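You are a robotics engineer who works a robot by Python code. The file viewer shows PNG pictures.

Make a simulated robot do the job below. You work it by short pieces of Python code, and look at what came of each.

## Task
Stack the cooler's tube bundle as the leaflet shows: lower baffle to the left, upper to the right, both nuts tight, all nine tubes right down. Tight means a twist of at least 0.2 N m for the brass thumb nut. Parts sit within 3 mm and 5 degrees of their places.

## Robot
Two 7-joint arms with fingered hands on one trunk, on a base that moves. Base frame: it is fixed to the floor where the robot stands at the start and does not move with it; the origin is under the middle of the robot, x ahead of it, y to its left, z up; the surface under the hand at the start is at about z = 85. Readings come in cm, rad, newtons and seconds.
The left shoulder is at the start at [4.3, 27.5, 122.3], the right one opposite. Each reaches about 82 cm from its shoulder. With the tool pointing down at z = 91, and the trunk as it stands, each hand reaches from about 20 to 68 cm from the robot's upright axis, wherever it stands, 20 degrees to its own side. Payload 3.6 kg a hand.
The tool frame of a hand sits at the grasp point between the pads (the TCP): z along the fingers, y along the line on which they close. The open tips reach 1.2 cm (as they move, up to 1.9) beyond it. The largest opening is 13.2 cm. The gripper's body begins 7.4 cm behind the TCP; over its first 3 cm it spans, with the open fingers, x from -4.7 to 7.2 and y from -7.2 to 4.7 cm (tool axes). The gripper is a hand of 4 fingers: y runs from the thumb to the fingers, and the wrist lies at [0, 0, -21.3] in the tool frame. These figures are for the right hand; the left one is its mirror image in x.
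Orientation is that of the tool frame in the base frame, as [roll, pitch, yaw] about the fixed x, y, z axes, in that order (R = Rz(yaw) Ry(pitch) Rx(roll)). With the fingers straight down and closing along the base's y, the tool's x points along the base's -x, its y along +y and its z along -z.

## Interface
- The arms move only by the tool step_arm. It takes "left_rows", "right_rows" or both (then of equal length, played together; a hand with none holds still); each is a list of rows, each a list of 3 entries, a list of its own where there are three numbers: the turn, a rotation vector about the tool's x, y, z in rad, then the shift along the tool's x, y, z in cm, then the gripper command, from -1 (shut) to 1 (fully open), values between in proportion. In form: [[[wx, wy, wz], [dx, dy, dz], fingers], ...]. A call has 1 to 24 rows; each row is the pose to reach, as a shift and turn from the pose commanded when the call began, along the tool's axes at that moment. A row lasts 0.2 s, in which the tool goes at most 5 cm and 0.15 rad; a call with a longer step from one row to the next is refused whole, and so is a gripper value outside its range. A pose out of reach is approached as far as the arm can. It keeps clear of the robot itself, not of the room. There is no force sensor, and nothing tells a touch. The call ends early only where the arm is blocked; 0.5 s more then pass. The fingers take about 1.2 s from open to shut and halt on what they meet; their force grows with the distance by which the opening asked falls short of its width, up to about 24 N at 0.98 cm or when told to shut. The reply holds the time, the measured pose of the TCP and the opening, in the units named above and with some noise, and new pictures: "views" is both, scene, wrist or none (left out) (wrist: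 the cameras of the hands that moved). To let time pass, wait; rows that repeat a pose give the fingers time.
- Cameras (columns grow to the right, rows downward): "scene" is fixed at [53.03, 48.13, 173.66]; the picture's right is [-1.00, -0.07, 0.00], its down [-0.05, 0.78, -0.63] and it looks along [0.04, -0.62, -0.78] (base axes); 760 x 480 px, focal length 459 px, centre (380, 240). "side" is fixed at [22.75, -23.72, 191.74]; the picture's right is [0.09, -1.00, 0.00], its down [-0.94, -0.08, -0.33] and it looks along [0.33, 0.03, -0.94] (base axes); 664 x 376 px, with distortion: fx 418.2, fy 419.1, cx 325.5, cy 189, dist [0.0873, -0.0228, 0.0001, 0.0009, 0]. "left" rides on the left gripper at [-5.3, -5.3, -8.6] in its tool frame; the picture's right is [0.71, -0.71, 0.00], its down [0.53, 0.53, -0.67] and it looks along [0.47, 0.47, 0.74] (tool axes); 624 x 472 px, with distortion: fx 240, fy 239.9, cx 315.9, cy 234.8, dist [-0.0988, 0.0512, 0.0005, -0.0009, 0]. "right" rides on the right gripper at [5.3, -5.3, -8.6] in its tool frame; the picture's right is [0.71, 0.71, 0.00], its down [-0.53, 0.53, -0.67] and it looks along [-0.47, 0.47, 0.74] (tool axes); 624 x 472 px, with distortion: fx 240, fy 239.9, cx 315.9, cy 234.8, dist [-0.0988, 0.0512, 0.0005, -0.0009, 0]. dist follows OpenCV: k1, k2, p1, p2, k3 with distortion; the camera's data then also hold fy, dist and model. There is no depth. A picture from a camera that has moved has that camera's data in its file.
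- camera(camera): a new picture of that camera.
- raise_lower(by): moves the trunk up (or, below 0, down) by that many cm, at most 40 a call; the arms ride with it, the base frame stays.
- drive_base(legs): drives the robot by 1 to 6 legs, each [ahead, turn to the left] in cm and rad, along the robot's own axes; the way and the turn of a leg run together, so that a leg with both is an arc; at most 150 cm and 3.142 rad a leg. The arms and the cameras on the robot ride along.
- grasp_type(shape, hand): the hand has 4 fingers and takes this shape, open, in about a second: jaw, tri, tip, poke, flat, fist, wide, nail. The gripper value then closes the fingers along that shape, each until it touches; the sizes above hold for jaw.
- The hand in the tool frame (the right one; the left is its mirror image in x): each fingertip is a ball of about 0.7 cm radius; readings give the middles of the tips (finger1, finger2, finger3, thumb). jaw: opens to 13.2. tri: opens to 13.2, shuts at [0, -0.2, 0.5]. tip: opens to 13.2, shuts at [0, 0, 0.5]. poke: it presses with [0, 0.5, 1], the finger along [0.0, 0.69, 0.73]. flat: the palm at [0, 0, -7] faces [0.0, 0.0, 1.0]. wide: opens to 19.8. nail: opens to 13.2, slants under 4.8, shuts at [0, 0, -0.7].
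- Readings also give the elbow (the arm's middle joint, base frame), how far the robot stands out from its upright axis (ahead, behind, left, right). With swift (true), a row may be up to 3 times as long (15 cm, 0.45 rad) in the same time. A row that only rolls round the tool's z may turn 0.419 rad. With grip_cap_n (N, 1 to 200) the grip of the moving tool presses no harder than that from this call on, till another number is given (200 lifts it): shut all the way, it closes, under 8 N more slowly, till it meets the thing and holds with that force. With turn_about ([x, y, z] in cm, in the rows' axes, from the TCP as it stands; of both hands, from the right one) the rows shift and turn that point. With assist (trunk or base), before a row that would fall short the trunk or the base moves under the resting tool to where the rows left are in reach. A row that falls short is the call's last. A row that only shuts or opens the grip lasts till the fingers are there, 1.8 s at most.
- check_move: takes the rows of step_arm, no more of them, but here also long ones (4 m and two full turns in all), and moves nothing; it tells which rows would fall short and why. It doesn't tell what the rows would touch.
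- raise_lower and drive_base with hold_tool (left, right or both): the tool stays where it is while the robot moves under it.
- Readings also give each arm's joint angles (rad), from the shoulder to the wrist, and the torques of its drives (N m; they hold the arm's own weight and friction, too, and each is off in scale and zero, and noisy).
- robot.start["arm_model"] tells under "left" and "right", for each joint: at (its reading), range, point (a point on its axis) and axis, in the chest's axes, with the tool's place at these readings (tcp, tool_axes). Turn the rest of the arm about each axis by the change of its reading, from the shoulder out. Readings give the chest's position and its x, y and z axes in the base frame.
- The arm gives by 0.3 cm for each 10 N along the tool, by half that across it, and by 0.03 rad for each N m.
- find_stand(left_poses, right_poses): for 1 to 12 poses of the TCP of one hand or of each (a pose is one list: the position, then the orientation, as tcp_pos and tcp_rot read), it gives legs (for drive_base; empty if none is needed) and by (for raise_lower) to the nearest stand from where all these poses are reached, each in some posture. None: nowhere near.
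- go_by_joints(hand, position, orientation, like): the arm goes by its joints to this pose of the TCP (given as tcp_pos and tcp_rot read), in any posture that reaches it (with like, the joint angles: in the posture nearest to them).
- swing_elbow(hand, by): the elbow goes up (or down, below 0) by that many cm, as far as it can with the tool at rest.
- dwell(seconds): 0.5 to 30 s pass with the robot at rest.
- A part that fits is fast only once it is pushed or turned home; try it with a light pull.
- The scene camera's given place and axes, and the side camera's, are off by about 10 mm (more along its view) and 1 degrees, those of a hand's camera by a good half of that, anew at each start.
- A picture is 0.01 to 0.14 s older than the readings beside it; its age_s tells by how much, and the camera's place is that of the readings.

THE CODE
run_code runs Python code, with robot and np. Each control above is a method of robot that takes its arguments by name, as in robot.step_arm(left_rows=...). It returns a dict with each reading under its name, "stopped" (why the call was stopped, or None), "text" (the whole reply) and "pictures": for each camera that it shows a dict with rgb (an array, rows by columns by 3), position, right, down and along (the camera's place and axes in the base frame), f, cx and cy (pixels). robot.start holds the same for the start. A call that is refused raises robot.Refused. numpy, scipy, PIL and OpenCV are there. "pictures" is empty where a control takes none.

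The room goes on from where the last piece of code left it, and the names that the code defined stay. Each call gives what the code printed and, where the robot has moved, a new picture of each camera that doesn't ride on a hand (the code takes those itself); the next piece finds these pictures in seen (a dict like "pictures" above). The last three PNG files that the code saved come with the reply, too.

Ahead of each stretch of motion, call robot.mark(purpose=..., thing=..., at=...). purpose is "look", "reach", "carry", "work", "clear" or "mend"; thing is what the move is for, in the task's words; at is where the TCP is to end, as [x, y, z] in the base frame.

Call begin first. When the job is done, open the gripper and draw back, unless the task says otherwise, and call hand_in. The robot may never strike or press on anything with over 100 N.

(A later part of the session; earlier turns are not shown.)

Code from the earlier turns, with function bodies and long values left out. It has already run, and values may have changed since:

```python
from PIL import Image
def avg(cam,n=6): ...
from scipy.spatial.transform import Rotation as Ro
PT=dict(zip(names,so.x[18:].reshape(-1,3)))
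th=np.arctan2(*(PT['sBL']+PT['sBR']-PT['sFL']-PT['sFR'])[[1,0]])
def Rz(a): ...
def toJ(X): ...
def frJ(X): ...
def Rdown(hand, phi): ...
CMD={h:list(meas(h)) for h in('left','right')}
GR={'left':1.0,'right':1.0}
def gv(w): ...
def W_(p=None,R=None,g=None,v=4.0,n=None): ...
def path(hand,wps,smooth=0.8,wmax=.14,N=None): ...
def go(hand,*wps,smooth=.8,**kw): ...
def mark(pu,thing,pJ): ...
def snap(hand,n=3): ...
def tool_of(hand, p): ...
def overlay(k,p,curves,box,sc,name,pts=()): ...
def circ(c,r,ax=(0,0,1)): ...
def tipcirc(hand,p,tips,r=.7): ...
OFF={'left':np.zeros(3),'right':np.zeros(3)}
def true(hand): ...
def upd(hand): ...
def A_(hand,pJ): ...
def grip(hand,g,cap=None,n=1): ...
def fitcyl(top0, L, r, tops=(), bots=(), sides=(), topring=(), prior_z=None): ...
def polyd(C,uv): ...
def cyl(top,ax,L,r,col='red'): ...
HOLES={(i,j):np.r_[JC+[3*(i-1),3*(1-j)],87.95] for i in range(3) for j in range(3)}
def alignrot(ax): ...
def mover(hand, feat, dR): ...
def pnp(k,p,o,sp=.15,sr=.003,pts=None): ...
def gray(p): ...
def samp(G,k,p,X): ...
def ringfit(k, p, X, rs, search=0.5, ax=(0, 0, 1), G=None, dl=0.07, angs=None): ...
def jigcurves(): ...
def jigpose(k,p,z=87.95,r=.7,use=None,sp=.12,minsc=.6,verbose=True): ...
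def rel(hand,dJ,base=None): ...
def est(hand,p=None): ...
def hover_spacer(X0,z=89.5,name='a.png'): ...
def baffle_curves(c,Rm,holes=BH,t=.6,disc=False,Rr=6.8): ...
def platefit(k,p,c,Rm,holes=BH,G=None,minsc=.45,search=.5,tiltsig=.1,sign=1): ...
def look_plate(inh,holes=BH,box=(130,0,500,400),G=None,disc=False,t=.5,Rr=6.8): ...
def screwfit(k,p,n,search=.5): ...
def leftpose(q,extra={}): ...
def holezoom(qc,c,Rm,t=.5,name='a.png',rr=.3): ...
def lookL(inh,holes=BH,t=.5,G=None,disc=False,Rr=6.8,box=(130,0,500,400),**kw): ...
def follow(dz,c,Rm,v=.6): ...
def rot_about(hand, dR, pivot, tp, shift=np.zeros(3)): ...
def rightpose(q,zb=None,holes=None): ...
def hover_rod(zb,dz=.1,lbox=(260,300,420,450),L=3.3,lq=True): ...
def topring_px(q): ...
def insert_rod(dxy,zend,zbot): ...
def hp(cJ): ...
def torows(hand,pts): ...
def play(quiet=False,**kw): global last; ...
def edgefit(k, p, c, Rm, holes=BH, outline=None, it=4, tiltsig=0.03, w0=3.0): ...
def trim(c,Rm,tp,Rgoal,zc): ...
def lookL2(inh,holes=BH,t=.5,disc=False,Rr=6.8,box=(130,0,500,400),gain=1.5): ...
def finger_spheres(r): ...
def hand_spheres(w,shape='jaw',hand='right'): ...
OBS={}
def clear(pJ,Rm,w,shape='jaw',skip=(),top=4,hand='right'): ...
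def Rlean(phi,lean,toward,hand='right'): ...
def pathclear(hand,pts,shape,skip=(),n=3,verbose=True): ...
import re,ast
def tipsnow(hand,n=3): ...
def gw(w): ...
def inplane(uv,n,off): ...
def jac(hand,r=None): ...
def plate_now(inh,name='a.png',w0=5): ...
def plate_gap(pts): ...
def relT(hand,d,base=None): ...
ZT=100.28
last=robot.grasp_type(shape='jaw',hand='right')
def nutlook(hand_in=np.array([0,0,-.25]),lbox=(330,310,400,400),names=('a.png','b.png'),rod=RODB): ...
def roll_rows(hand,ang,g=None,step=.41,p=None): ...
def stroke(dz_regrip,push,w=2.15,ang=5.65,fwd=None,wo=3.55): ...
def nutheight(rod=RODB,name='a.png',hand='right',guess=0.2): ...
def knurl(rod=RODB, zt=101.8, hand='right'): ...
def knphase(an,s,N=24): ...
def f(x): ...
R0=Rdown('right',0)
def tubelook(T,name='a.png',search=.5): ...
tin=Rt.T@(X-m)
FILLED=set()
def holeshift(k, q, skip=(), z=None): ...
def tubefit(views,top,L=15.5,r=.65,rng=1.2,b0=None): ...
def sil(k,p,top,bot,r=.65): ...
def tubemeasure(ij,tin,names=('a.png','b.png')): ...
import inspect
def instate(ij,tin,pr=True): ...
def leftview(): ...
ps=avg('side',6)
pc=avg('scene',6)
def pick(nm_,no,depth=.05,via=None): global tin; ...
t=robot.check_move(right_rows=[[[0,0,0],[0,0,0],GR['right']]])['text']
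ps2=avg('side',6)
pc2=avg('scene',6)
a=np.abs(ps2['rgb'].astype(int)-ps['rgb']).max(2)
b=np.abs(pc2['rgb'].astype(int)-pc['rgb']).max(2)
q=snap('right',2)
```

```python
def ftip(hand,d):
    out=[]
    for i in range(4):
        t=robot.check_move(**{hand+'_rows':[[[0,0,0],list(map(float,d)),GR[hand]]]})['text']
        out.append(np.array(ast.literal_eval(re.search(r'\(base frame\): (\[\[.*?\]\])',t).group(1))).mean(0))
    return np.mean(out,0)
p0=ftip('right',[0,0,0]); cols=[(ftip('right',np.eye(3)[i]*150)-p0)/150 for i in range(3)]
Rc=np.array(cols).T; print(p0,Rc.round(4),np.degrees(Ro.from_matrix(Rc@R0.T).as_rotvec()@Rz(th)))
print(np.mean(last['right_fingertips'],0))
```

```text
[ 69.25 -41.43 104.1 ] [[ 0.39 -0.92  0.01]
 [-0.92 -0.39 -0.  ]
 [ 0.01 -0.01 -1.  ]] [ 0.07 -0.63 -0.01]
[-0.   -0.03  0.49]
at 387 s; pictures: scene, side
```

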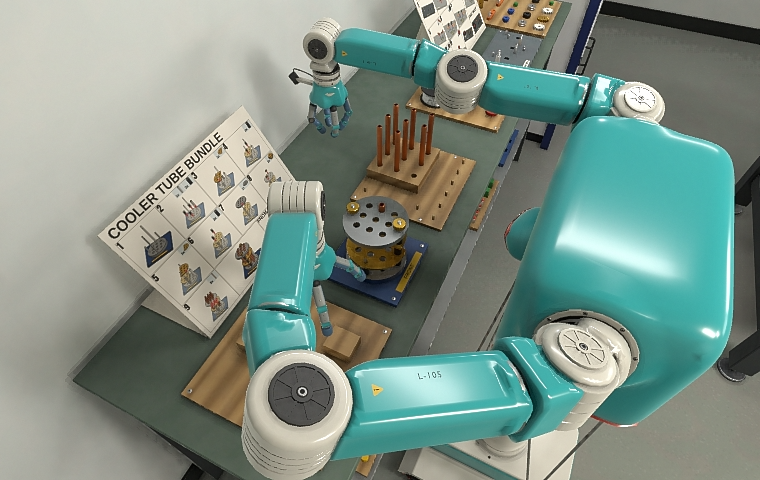

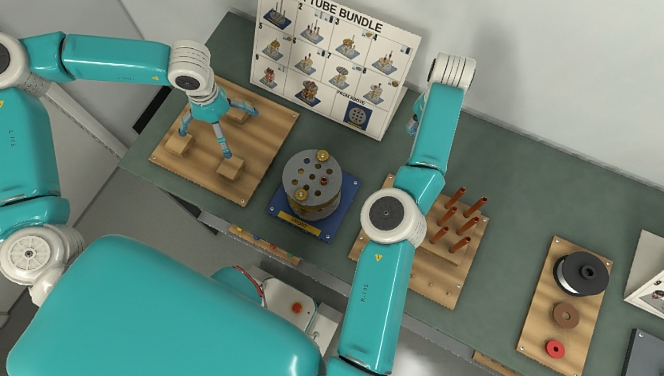

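```python
Rc=Ro.from_matrix(Rc).as_matrix(); CMD['right']=[p0-Rc@np.array([0,-.03,.49]),Rc]; GR['right']=gv(2.55)
def rgo(*wps,smooth=.8,**kw):
    pts=path('right',wps,smooth)
    J=np.array([toJ(p[0]) for p in pts]); assert J[-1,0]<14 and J[:,0].min()>-6 and J[:,1].min()>-39 and J[:,1].max()<5 and J[:,2].min()>101.3 and J[:,2].max()<121, J
    r=play(right=pts,**kw); assert 'out of reach' not in r['text'], r['text']; return r
def pick(nm_,no,depth=.05,purpose='reach'):
    global tin
    T=np.r_[toJ(PT[nm_])[:2],101.75]; here=toJ(CMD['right'][0]+OFF['right'])
    mark(purpose,'tube %d'%no,T-[0,0,depth]); wps=[]
    if here[2]<104: wps.append(W_(A_('right',[here[0],here[1],104.6]),R0,v=1.6))
    d=(here-T)[:2]; d=d/np.linalg.norm(d)*2
    wps+=[W_(A_('right',[T[0]+d[0],T[1]+d[1],104.7]),R0,gv(2.7),v=4.2),W_(A_('right',[T[0],T[1],103.6]),R0,v=2)]
    rgo(*wps,smooth=.9)
    q,m,Rt,X=tubelook(T,name=None)
    assert np.linalg.norm(toJ(X)[:2]-T[:2])<.35 and np.linalg.norm(toJ(m)[:2]-T[:2])<.5
    mark('reach','tube %d'%no,T-[0,0,depth])
    rgo(W_(rel('right',toJ(X)+[0,0,-depth]-toJ(m)),v=.9),W_(g=gv(1.5),n=2),W_(g=gv(.75),n=2),smooth=.4)
    q,m,Rt,X=tubelook(T,name='c.png'); tin=Rt.T@(X-m); OBS.pop(nm_,None)
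print(toJ(PT['t10']))
pick('t10',2,purpose='mend')
```

```text
[  7.19 -26.98 101.75]
right t 388.9 J [  7.26 -27.01 103.78] phi -0.1 err [-0.02 -0.03  0.1 ] [-0.02 -0.23 -0.1 ] w 2.61 q [1.738, 1.1, -1.672, 1.599, -1.255, 1.358, -0.01] elb [-15. -45. 130.]
tube [  7.17 -27.09 101.75] 0.98 hand [  7.14 -27.05 103.65] tool [0.04 0.02 1.9 ] [[2.06, -0.06, 0.58], [-0.01, 1.84, 0.45], [-1.98, -0.09, 0.52], [0.02, -1.86, 0.47]]
right t 391.1 J [  7.31 -27.02 101.61] phi -0.1 err [ 0.01 -0.01 -0.12] [ 0.06 -0.15 -0.1 ] w 2.15 q [1.705, 1.087, -1.681, 1.599, -1.278, 1.323, -0.007] elb [-15. -45. 130.]
tube [  7.15 -26.91 101.75] 0.78 hand [  7.22 -27.01 101.63] tool [-0.12 -0.02 -0.12] [[0.92, -0.02, 0.16], [0.01, 0.87, 0.12], [-1.13, 0.0, 0.18], [-0.04, -1.15, 0.2]]
at 391 s; pictures: scene, side, c.png
```

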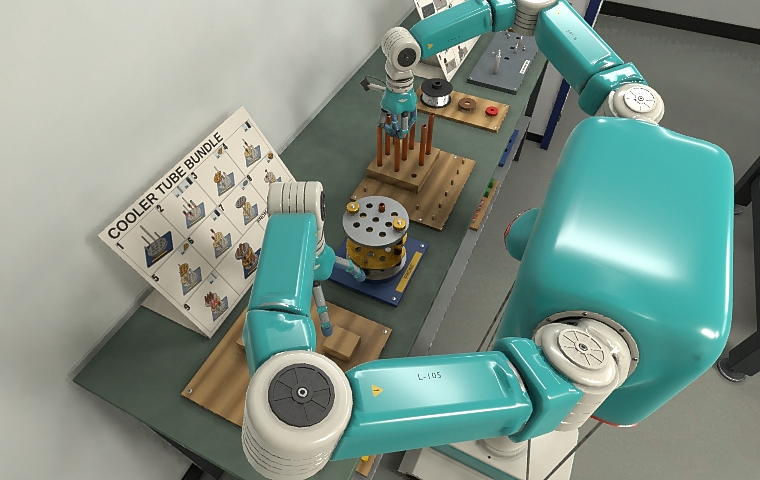

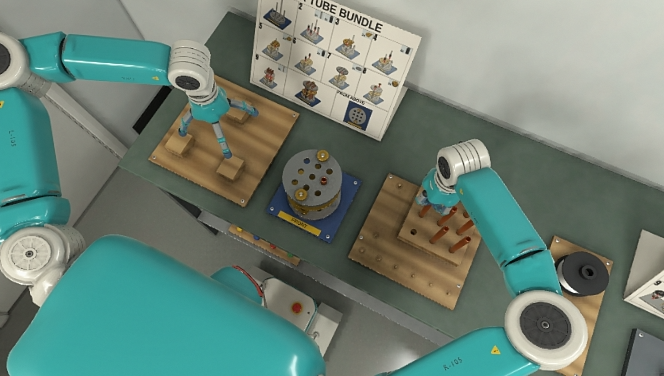

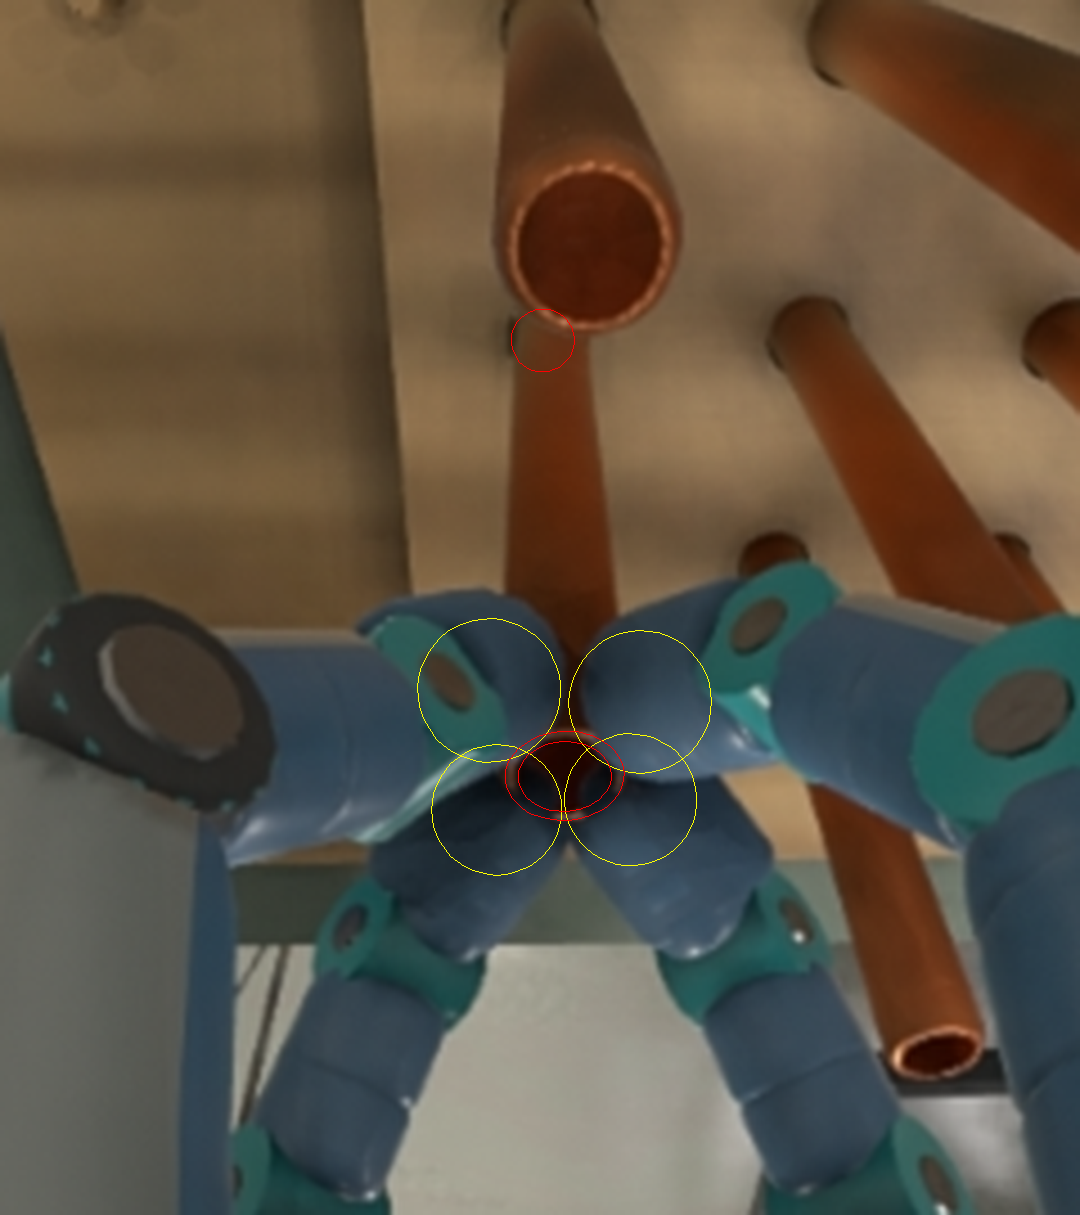

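```python
ij=(0,2); h=HOLES[ij]
mark('carry','tube 2 into the bundle',[h[0],h[1],102.9])
rgo(W_(rel('right',[0,0,2.0]),v=1.0),smooth=.5)
q,m,Rt=est('right',snap('right',4)); tp,Rt=tool_of('right',q)
X,s_=ringfit('right',q,tp+Rt@tin,[(.47,1)],search=.4); print(Rt.T@(X-tp),s_,tin,last['right_fingertips'],last['right_gripper_width'])
overlay('right',q,tipcirc('right',q,last['right_fingertips'])+[(circ(X,.47),'red')],(280,180,370,270),10,'c.png')
```

```text
right t 392.1 J [  7.36 -27.03 103.8 ] phi -0.1 err [ 0.06 -0.01  0.07] [ 0.06 -0.15 -0.1 ] w 2.15 q [1.733, 1.098, -1.663, 1.593, -1.257, 1.365, -0.012] elb [-15. -45. 130.]
[-0.12 -0.02 -0.12] 0.7669692709863427 [-0.12 -0.02 -0.12] [[0.92, -0.02, 0.16], [0.01, 0.87, 0.12], [-1.13, 0.0, 0.18], [-0.04, -1.15, 0.2]] 2.15
at 392 s; pictures: scene, side, c.png
```

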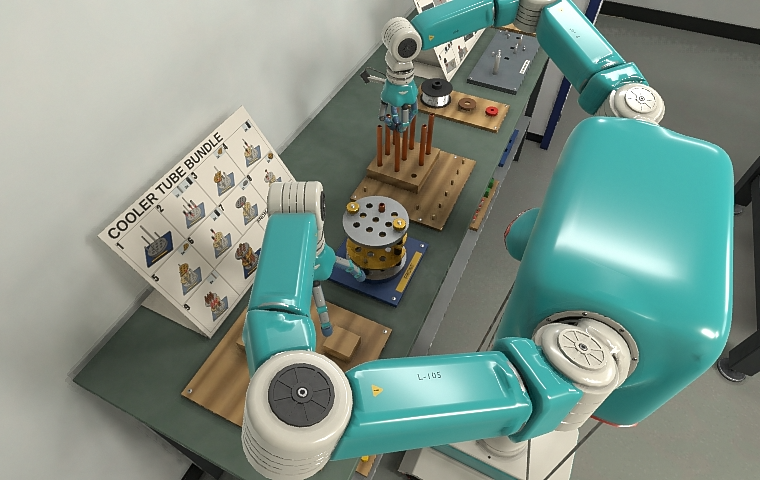

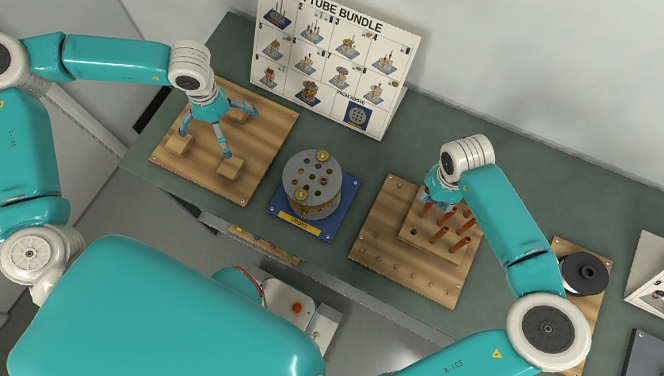

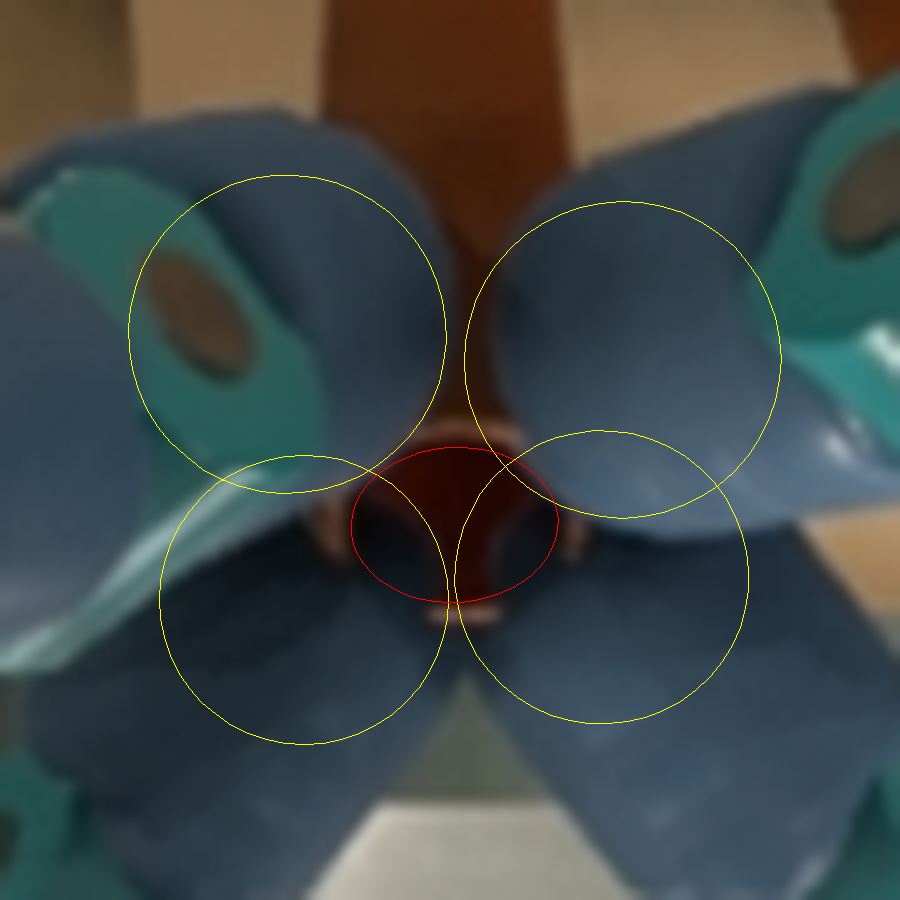

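```python
def carry(ij,high=False):
    h=HOLES[ij]; here=toJ(CMD['right'][0]+OFF['right']); zt=lambda tip: tip+15.5+tin[2]
    off=(R0@tin)@Rz(th); hx,hy=h[0]-off[0],h[1]-off[1]
    zc=zt(103.3 if high else 102.0); um=hx+(here[0]-hx)*(-12-hy)/(here[1]-hy)
    wps=[W_(A_('right',[here[0],here[1],zt(91.2)]),v=2.2),W_(A_('right',[um,-12,zc]),v=4.2),W_(A_('right',[hx,hy,zc]),v=3),W_(A_('right',[hx,hy,zt(101.0)]),v=1.2)]
    pts=path('right',wps,1.0); worst=(9,'')
    for p,_,_ in pts:
        tipJ=toJ(p+OFF['right'])+off-[0,0,15.5]
        for n,o in OBS.items():
            if o[0]=='cyl':
                dr_=np.hypot(tipJ[0]-o[1],tipJ[1]-o[2])-o[3]-.65; dz=tipJ[2]-o[5]; worst=min(worst,(round(max(dr_,dz),2),n))
    print('tube clearance',worst); assert worst[0]>.55
    rgo(*wps,smooth=1.0)
OBS['p12']=('cyl',HOLES[(1,2)][0],HOLES[(1,2)][1],.7,86,102.0)
carry(ij)
q,tp,top,bot=tubemeasure(ij,tin)
```

```text
tube clearance (np.float64(0.72), 'stack')
right t 395.2 J [ -2.62  -3.02 116.44] phi -0.1 err [ 0.11  0.1  -0.02] [-0.02 -0.06 -0.1 ] w 2.15 q [2.098, 0.677, -1.518, 1.609, -1.002, 1.489, 0.52] elb [-13. -30. 139.]
shift [-0.01, -0.05, 7] top [ -2.81  -2.91 116.48] 0.77 bot [ -2.91  -3.37 100.98] score 2.73 off [-0.03 -0.35] in [-0.13 -0.03 -0.12]
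at 395 s; pictures: scene, side, a.png, b.png
```

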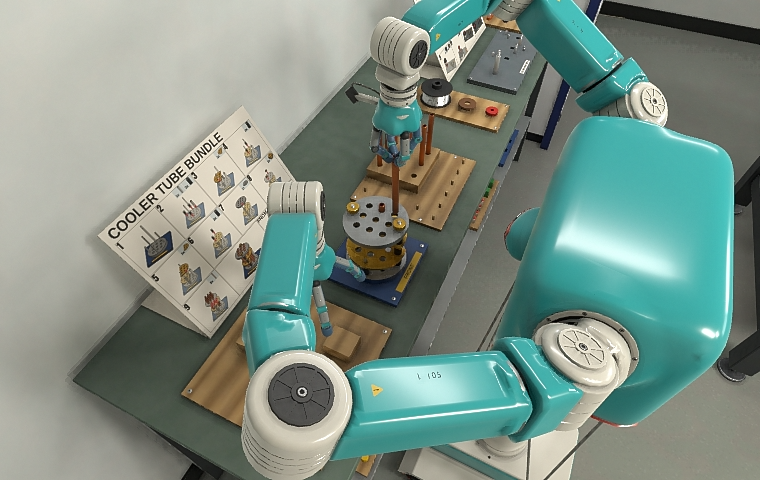

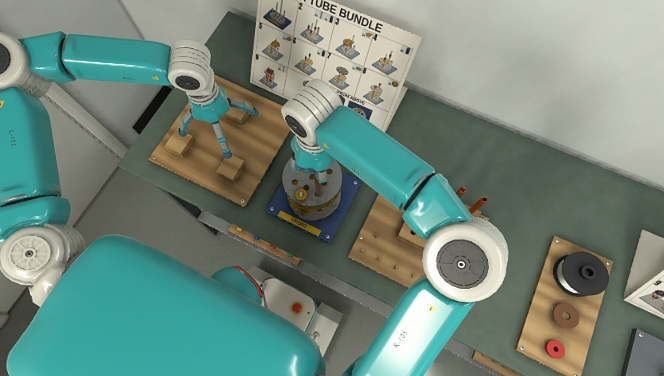

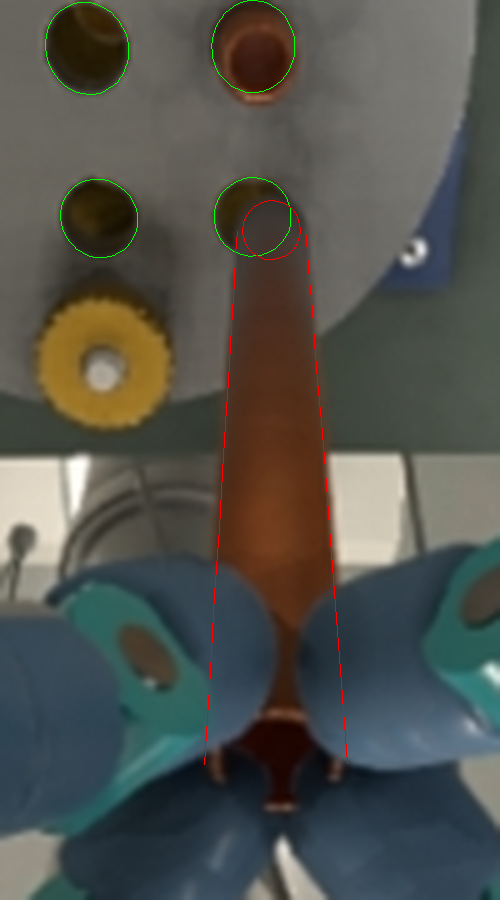

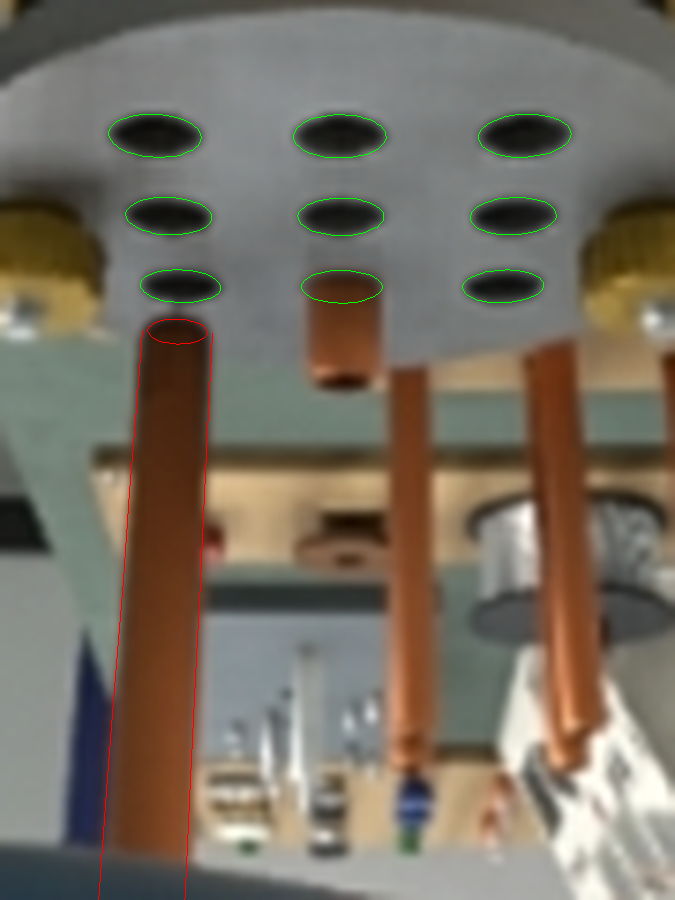

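```python
def plumb(ij,tp,top,bot,tipz):
    h=HOLES[ij]; ax=(top-bot)/np.linalg.norm(top-bot)
    p_,R_=rot_about('right',alignrot(ax),top,tp,shift=frJ([h[0],h[1],tipz+15.5])-top)
    rgo(W_(p_,R_,v=.6),smooth=.5,quiet=True)
def guard(ij,tq0):
    q,tp,top,e=instate(ij,tin); Rt=tool_of('right',q)[1]; sl=np.linalg.norm((Rt.T@(top-tp)-tin)[:2]); dq=tq0-last['right_joint torques'][0]
    ok=e[2]<.32 and sl<.14 and dq<2.6
    if not ok: print('CAUGHT? dz %.2f slip %.2f dq %.2f'%(e[2],sl,dq))
    return ok,q,tp,top
def feed(ij,top,bot,ztcp):
    h=np.array(HOLES[ij])[:2]; tq0=last['right_joint torques'][0]
    d=h-toJ(bot)[:2]; tip=toJ(top)[2]-15.5
    rgo(W_(rel('right',[d[0],d[1],100.4-tip]),v=.5),W_(rel('right',[d[0],d[1],99.45-tip]),v=.5),smooth=.4,quiet=True)
    ok,q,tp,top=guard(ij,tq0)
    stops=([94.9] if ij[1]>0 else [])+([90.95] if ij[1]<2 else [])+[88.45]
    for zs in stops:
        if not ok: return False
        d=(h-toJ(top)[:2])*.7; tip=toJ(top)[2]-15.5
        wps=[W_(rel('right',[d[0],d[1],zs+1.2-tip]),v=1.7),W_(rel('right',[d[0],d[1],zs-tip]),v=.7)] if zs>89 else [W_(rel('right',[d[0],d[1],zs-tip]),v=1.6)]
        rgo(*wps,smooth=.5,quiet=True); ok,q,tp,top=guard(ij,tq0)
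    if not ok: return False
    d=(h-toJ(top)[:2])*.8; dz=ztcp-toJ(tp)[2]
    rgo(W_(rel('right',[d[0],d[1],max(dz,-.25)]),v=.5),W_(rel('right',[d[0],d[1],dz]),v=.4),smooth=.4,quiet=True)
    ok,q,tp,top=guard(ij,tq0)
    overlay('right',q,[(circ(frJ([h_[0],h_[1],ZT]),.75),'lime') for h_ in HOLES.values()]+[(circ(top,.47),'red')],(200,90,440,330),4,'a.png')
    print('tip z %.2f'%(toJ(top)[2]-15.5),'clear',clear(toJ(tp),CMD['right'][1],1.9)[:2])
    return ok
plumb(ij,tp,top,bot,100.6)
q,tp,top,bot=tubemeasure(ij,tin,names=('c.png','b.png'))
if np.linalg.norm((toJ(bot)-h)[:2])<.17: print(feed(ij,top,bot,102.85))
```

```text
shift [-0.02, -0.02, 7] top [ -2.85  -3.04 116.15] 0.78 bot [ -2.91  -3.07 100.65] score 2.73 off [-0.03 -0.05] in [-0.13 -0.03 -0.12]
 top [ -2.82  -3.05 114.94] off [ 0.06 -0.03] s 0.79 in [-0.12 -0.03 -0.12] shift [0.03, -0.05, 7] err [ 0.26 -0.02  0.03] tq [13.01  4.16  4.86 -3.03 -0.05 -0.1   0.04]
 top [ -2.89  -3.04 110.4 ] off [-0.01 -0.02] s 0.78 in [-0.11 -0.04 -0.12] shift [-0.04, 0.05, 7] err [ 0.01  0.03 -0.08] tq [13.14  5.11  4.93 -2.73  0.03 -0.06 -0.01]
 top [ -2.89  -2.94 103.94] off [-0.01  0.08] s 0.74 in [-0.12 -0.03 -0.12] shift [-0.0, -0.04, 7] err [-0.03  0.07  0.01] tq [13.78  4.78  5.12 -2.51 -0.07 -0.06 -0.01]
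 top [ -2.91  -3.01 102.97] off [-0.03  0.01] s 0.72 in [-0.13 -0.03 -0.12] shift [-0.02, -0.05, 5] err [-0.01  0.18 -0.09] tq [13.4   5.03  4.99 -2.02 -0.03 -0.07 -0.06]
tip z 87.47 clear [(0.35, 'nutF', 'f-x'), (0.65, 'rodF', 'f-x')]
True
at 402 s; pictures: scene, side, c.png, b.png, a.png
```

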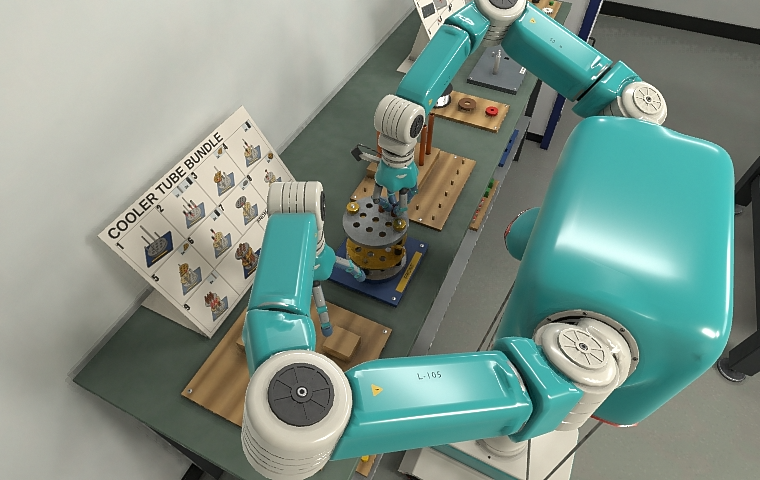

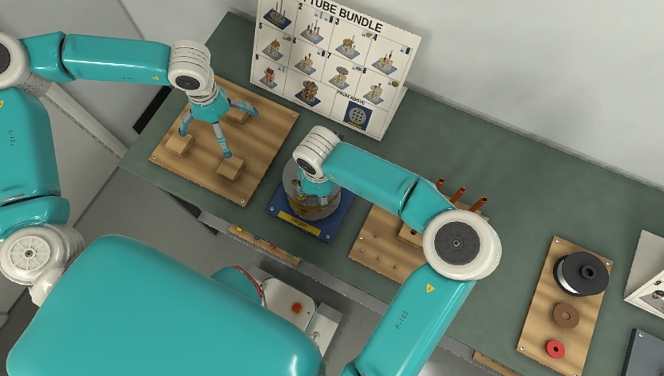

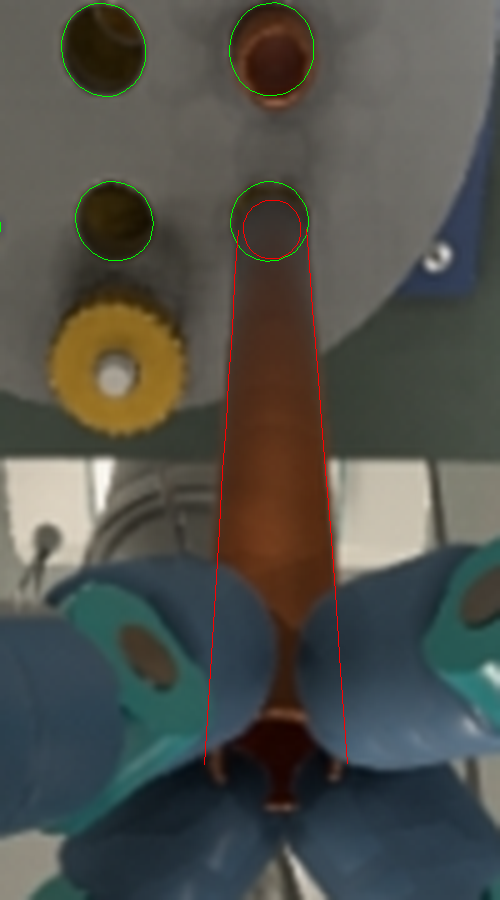

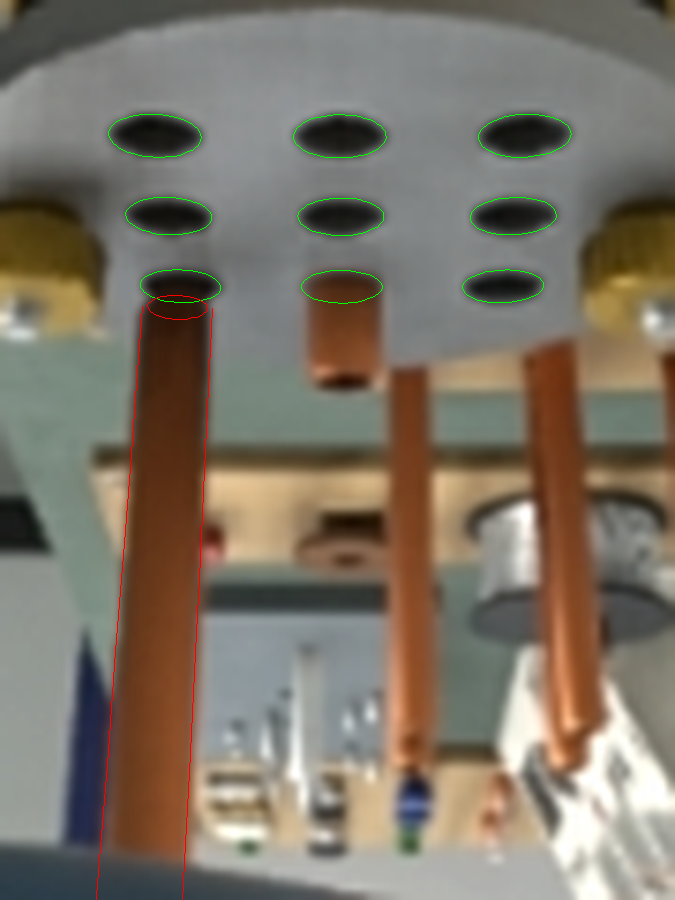

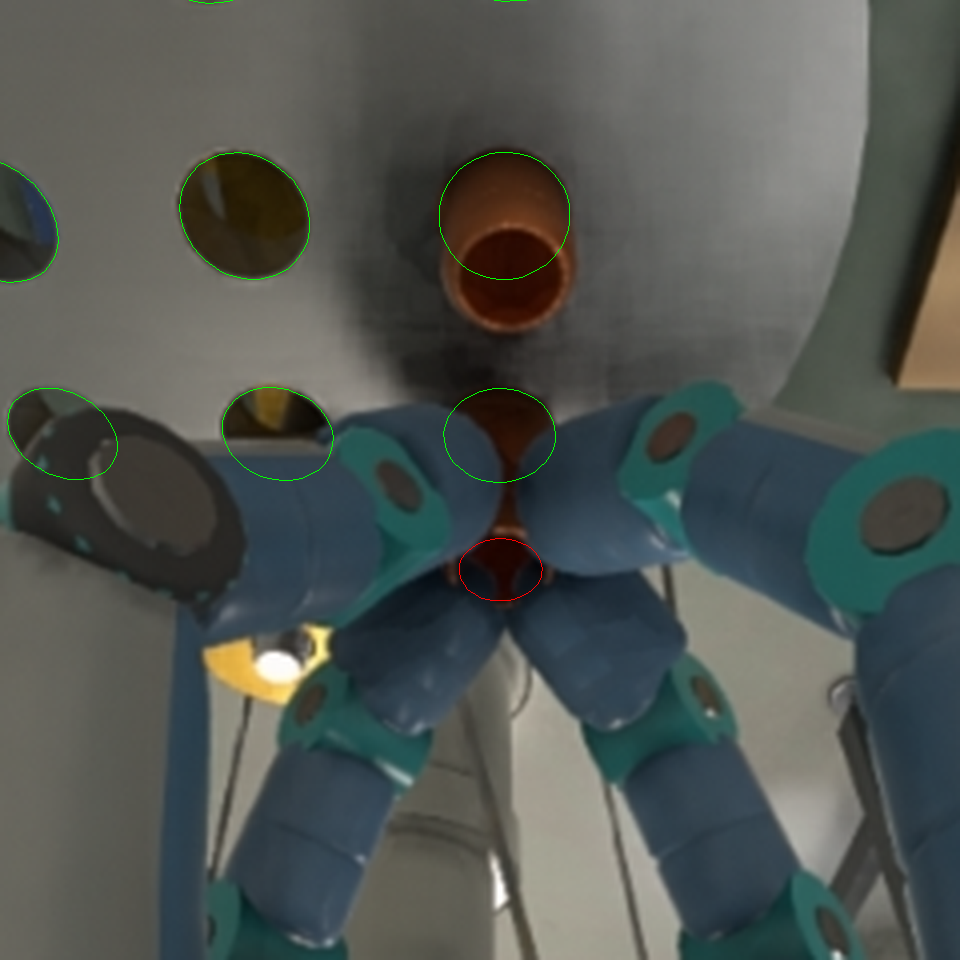

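```python
def release(ij,no):
    h=HOLES[ij]; mark('clear','tube %d'%no,[h[0],h[1],104.6])
    rgo(W_(g=gv(2.1),n=3),smooth=.3,quiet=True); FILLED.add(ij); OBS['p%d%d'%ij]=('cyl',h[0],h[1],.7,86,102.0)
def tops(name='b.png'):
    Lq=leftview(); L2=dict(Lq); L2['rgb']=np.clip(Lq['rgb']*1.3,0,255).astype(np.uint8)
    overlay('left',L2,[(circ(frJ([HOLES[k][0],HOLES[k][1],101.95]),.55),'lime') for k in FILLED],(275,315,355,375),12,name)
release(ij,2)
pick('t20',3,depth=.1)
tops()
```

```text
right t 406.3 J [ 12.31 -27.1  103.86] phi 0.1 err [ 0.07 -0.1   0.18] [0.18 0.23 0.07] w 2.68 q [1.73, 0.96, -1.688, 1.304, -1.208, 1.395, -0.171] elb [-12. -42. 129.]
tube [ 12.22 -26.93 101.75] 0.95 hand [ 12.22 -27.1  103.74] tool [-0.11 -0.12  1.99] [[1.94, 0.02, 0.64], [-0.01, 1.99, 0.46], [-1.94, -0.01, 0.57], [0.02, -1.99, 0.54]]
right t 408.7 J [ 12.23 -26.82 101.72] phi -0.0 err [-0.01  0.01  0.13] [ 0.14  0.19 -0.05] w 1.78 q [1.698, 0.948, -1.695, 1.316, -1.229, 1.354, -0.155] elb [-12. -41. 128.]
tube [ 12.01 -26.84 101.75] 0.9 hand [ 12.17 -26.84 101.6 ] tool [-0.11  0.11 -0.15] [[0.97, 0.04, 0.26], [-0.08, 1.01, 0.24], [-1.12, 0.04, 0.23], [-0.02, -1.17, 0.27]]
at 409 s; pictures: scene, side, c.png, b.png
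```

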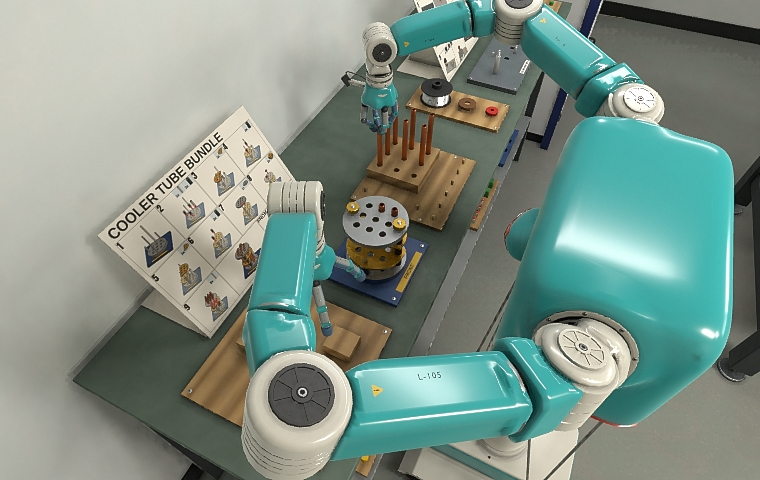

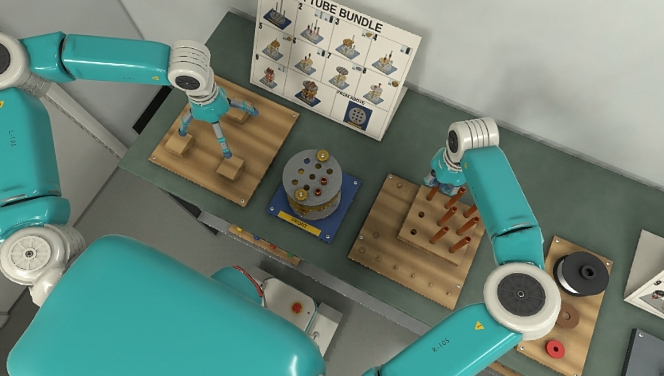

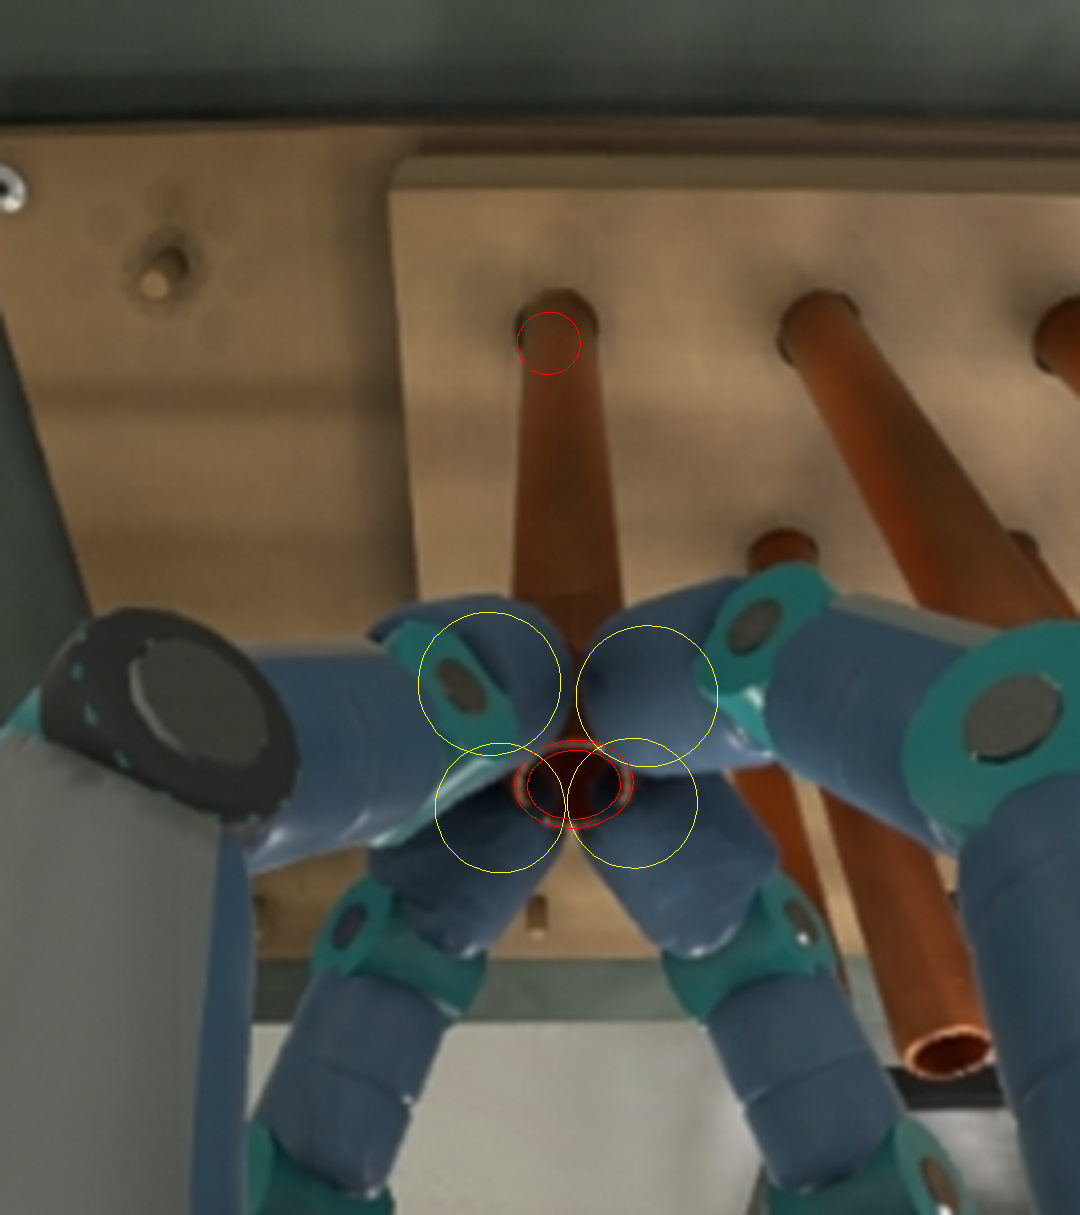

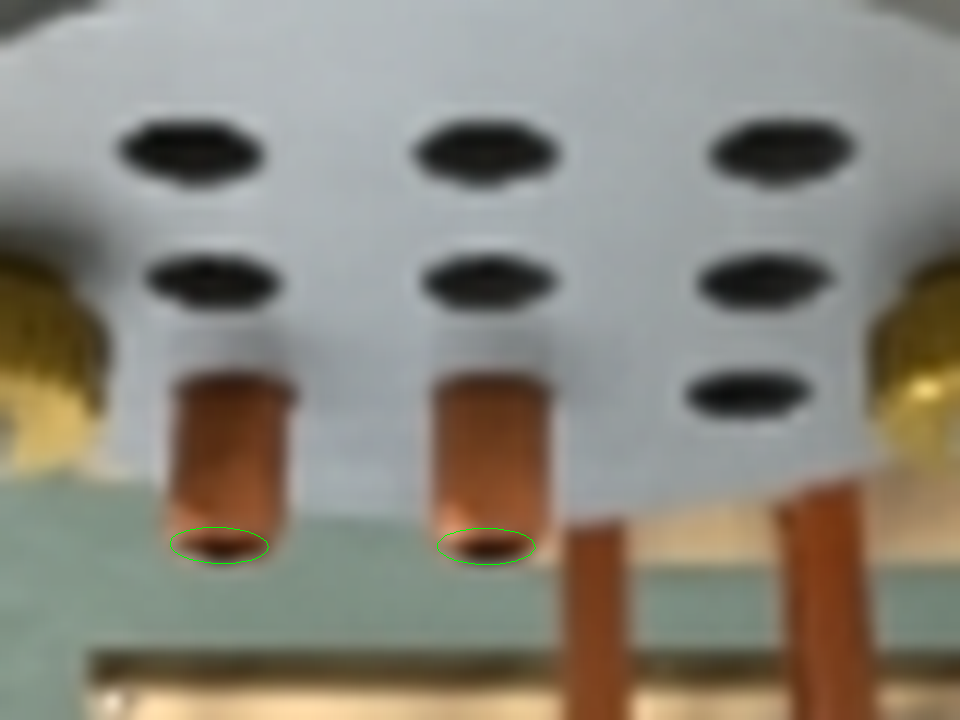

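```python
ij=(2,2); h=HOLES[ij]
mark('carry','tube 3 into the bundle',[h[0],h[1],102.9])
carry(ij)
q,tp,top,bot=tubemeasure(ij,tin)
```

```text
tube clearance (np.float64(0.72), 'stack')
right t 411.9 J [  3.42  -2.93 116.43] phi -0.0 err [0.06 0.09 0.  ] [ 0.14  0.19 -0.05] w 1.83 q [2.072, 0.588, -1.574, 1.333, -1.005, 1.534, 0.323] elb [-12. -28. 138.]
shift [0.1, -0.03, 6] top [  3.06  -2.96 116.52] 0.88 bot [  3.18  -3.25 101.02] score 2.25 off [ 0.06 -0.23] in [-0.13  0.13 -0.15]
at 412 s; pictures: scene, side, a.png, b.png
```

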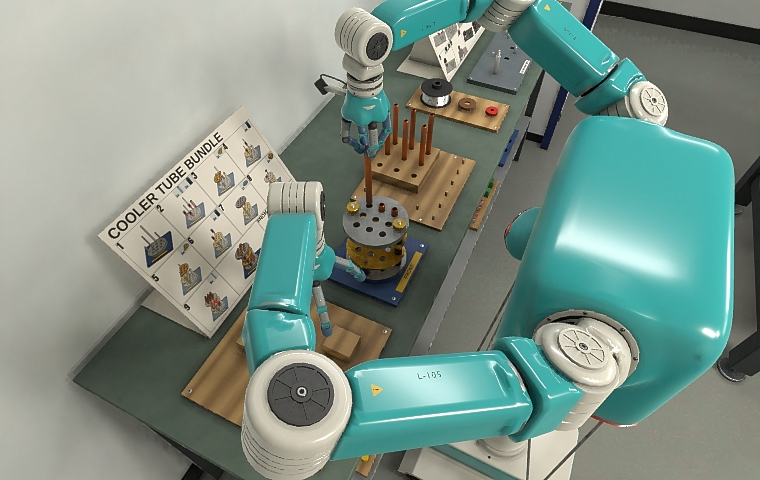

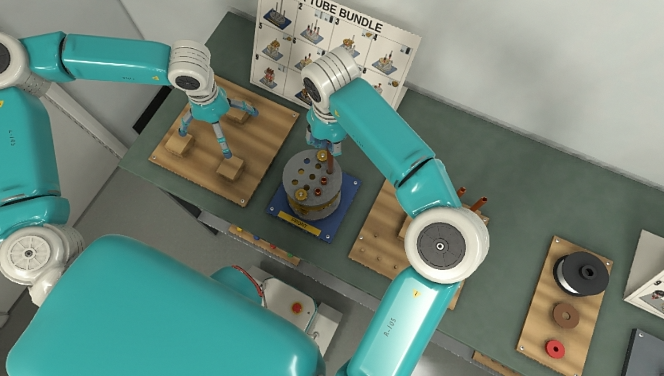

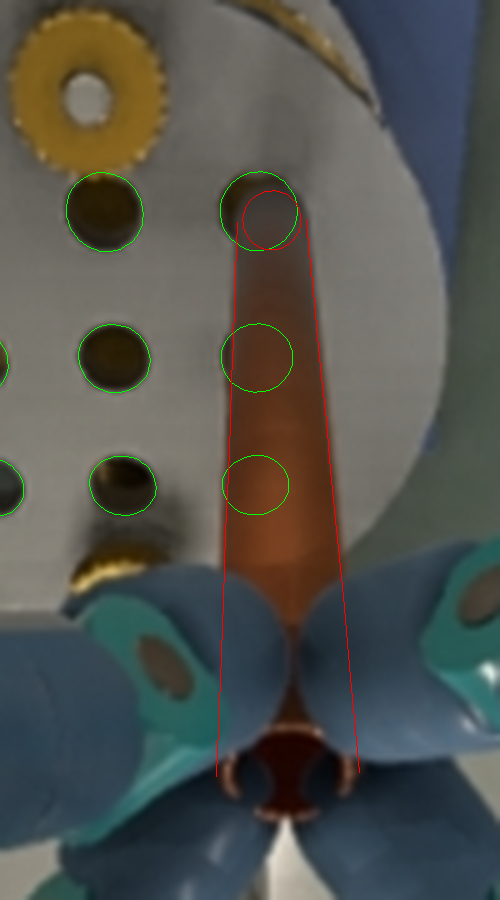

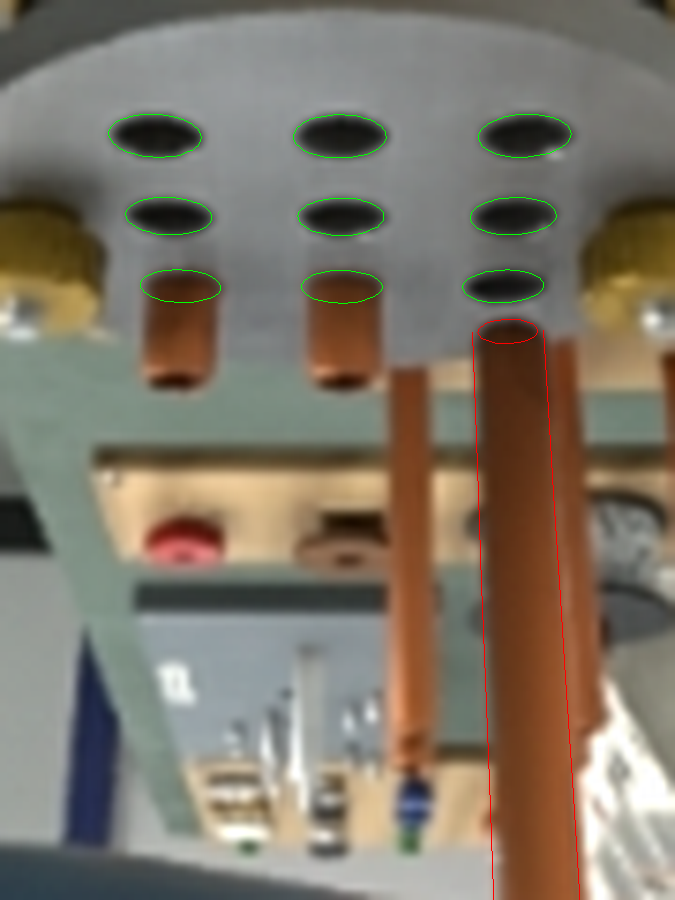

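```python
def insert(ij,ztcp,extra=(0,0)):
    global q,tp,top,bot
    h=HOLES[ij]
    plumb(ij,tp,top,bot+Rz(th)@np.r_[extra,0],100.6)
    q,tp,top,bot=tubemeasure(ij,tin,names=('c.png','b.png')); bot=bot+Rz(th)@np.r_[extra,0]
    if np.linalg.norm((toJ(bot)-h)[:2])<.17: return feed(ij,top,bot,ztcp)
print(insert(ij,102.85,extra=(.04,0)))
```

```text
shift [0.02, -0.02, 6] top [  3.2   -3.01 116.06] 0.87 bot [  3.16  -3.09 100.56] score 2.32 off [ 0.04 -0.07] in [-0.13  0.13 -0.15]
 top [  3.09  -2.88 115.02] off [-0.03  0.14] s 0.87 in [-0.12  0.12 -0.15] shift [0.04, -0.16, 6] err [0.08 0.09 0.04] tq [13.97  5.06  4.53 -2.86 -0.04 -0.03 -0.02]
 top [  3.09  -3.08 110.4 ] off [-0.03 -0.06] s 0.86 in [-0.12  0.13 -0.15] shift [-0.04, -0.04, 4] err [-0.03  0.06  0.05] tq [14.14  5.01  4.76 -3.06  0.02  0.11 -0.08]
 top [  3.09  -3.05 103.91] off [-0.03 -0.03] s 0.85 in [-0.1   0.13 -0.15] shift [0.06, -0.01, 2] err [0.09 0.14 0.  ] tq [14.35  5.33  4.68 -2.22 -0.11 -0.08  0.03]
 top [  3.11  -3.06 102.98] off [-0.01 -0.04] s 0.84 in [-0.1   0.14 -0.15] shift None err [-0.06  0.03 -0.06] tq [14.6   5.47  4.74 -2.44 -0.13 -0.08  0.02]
tip z 87.48 clear [(0.21, 'nutB', 'f-y'), (0.51, 'rodB', 'f-y')]
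True
at 419 s; pictures: scene, side, c.png, b.png, a.png
```

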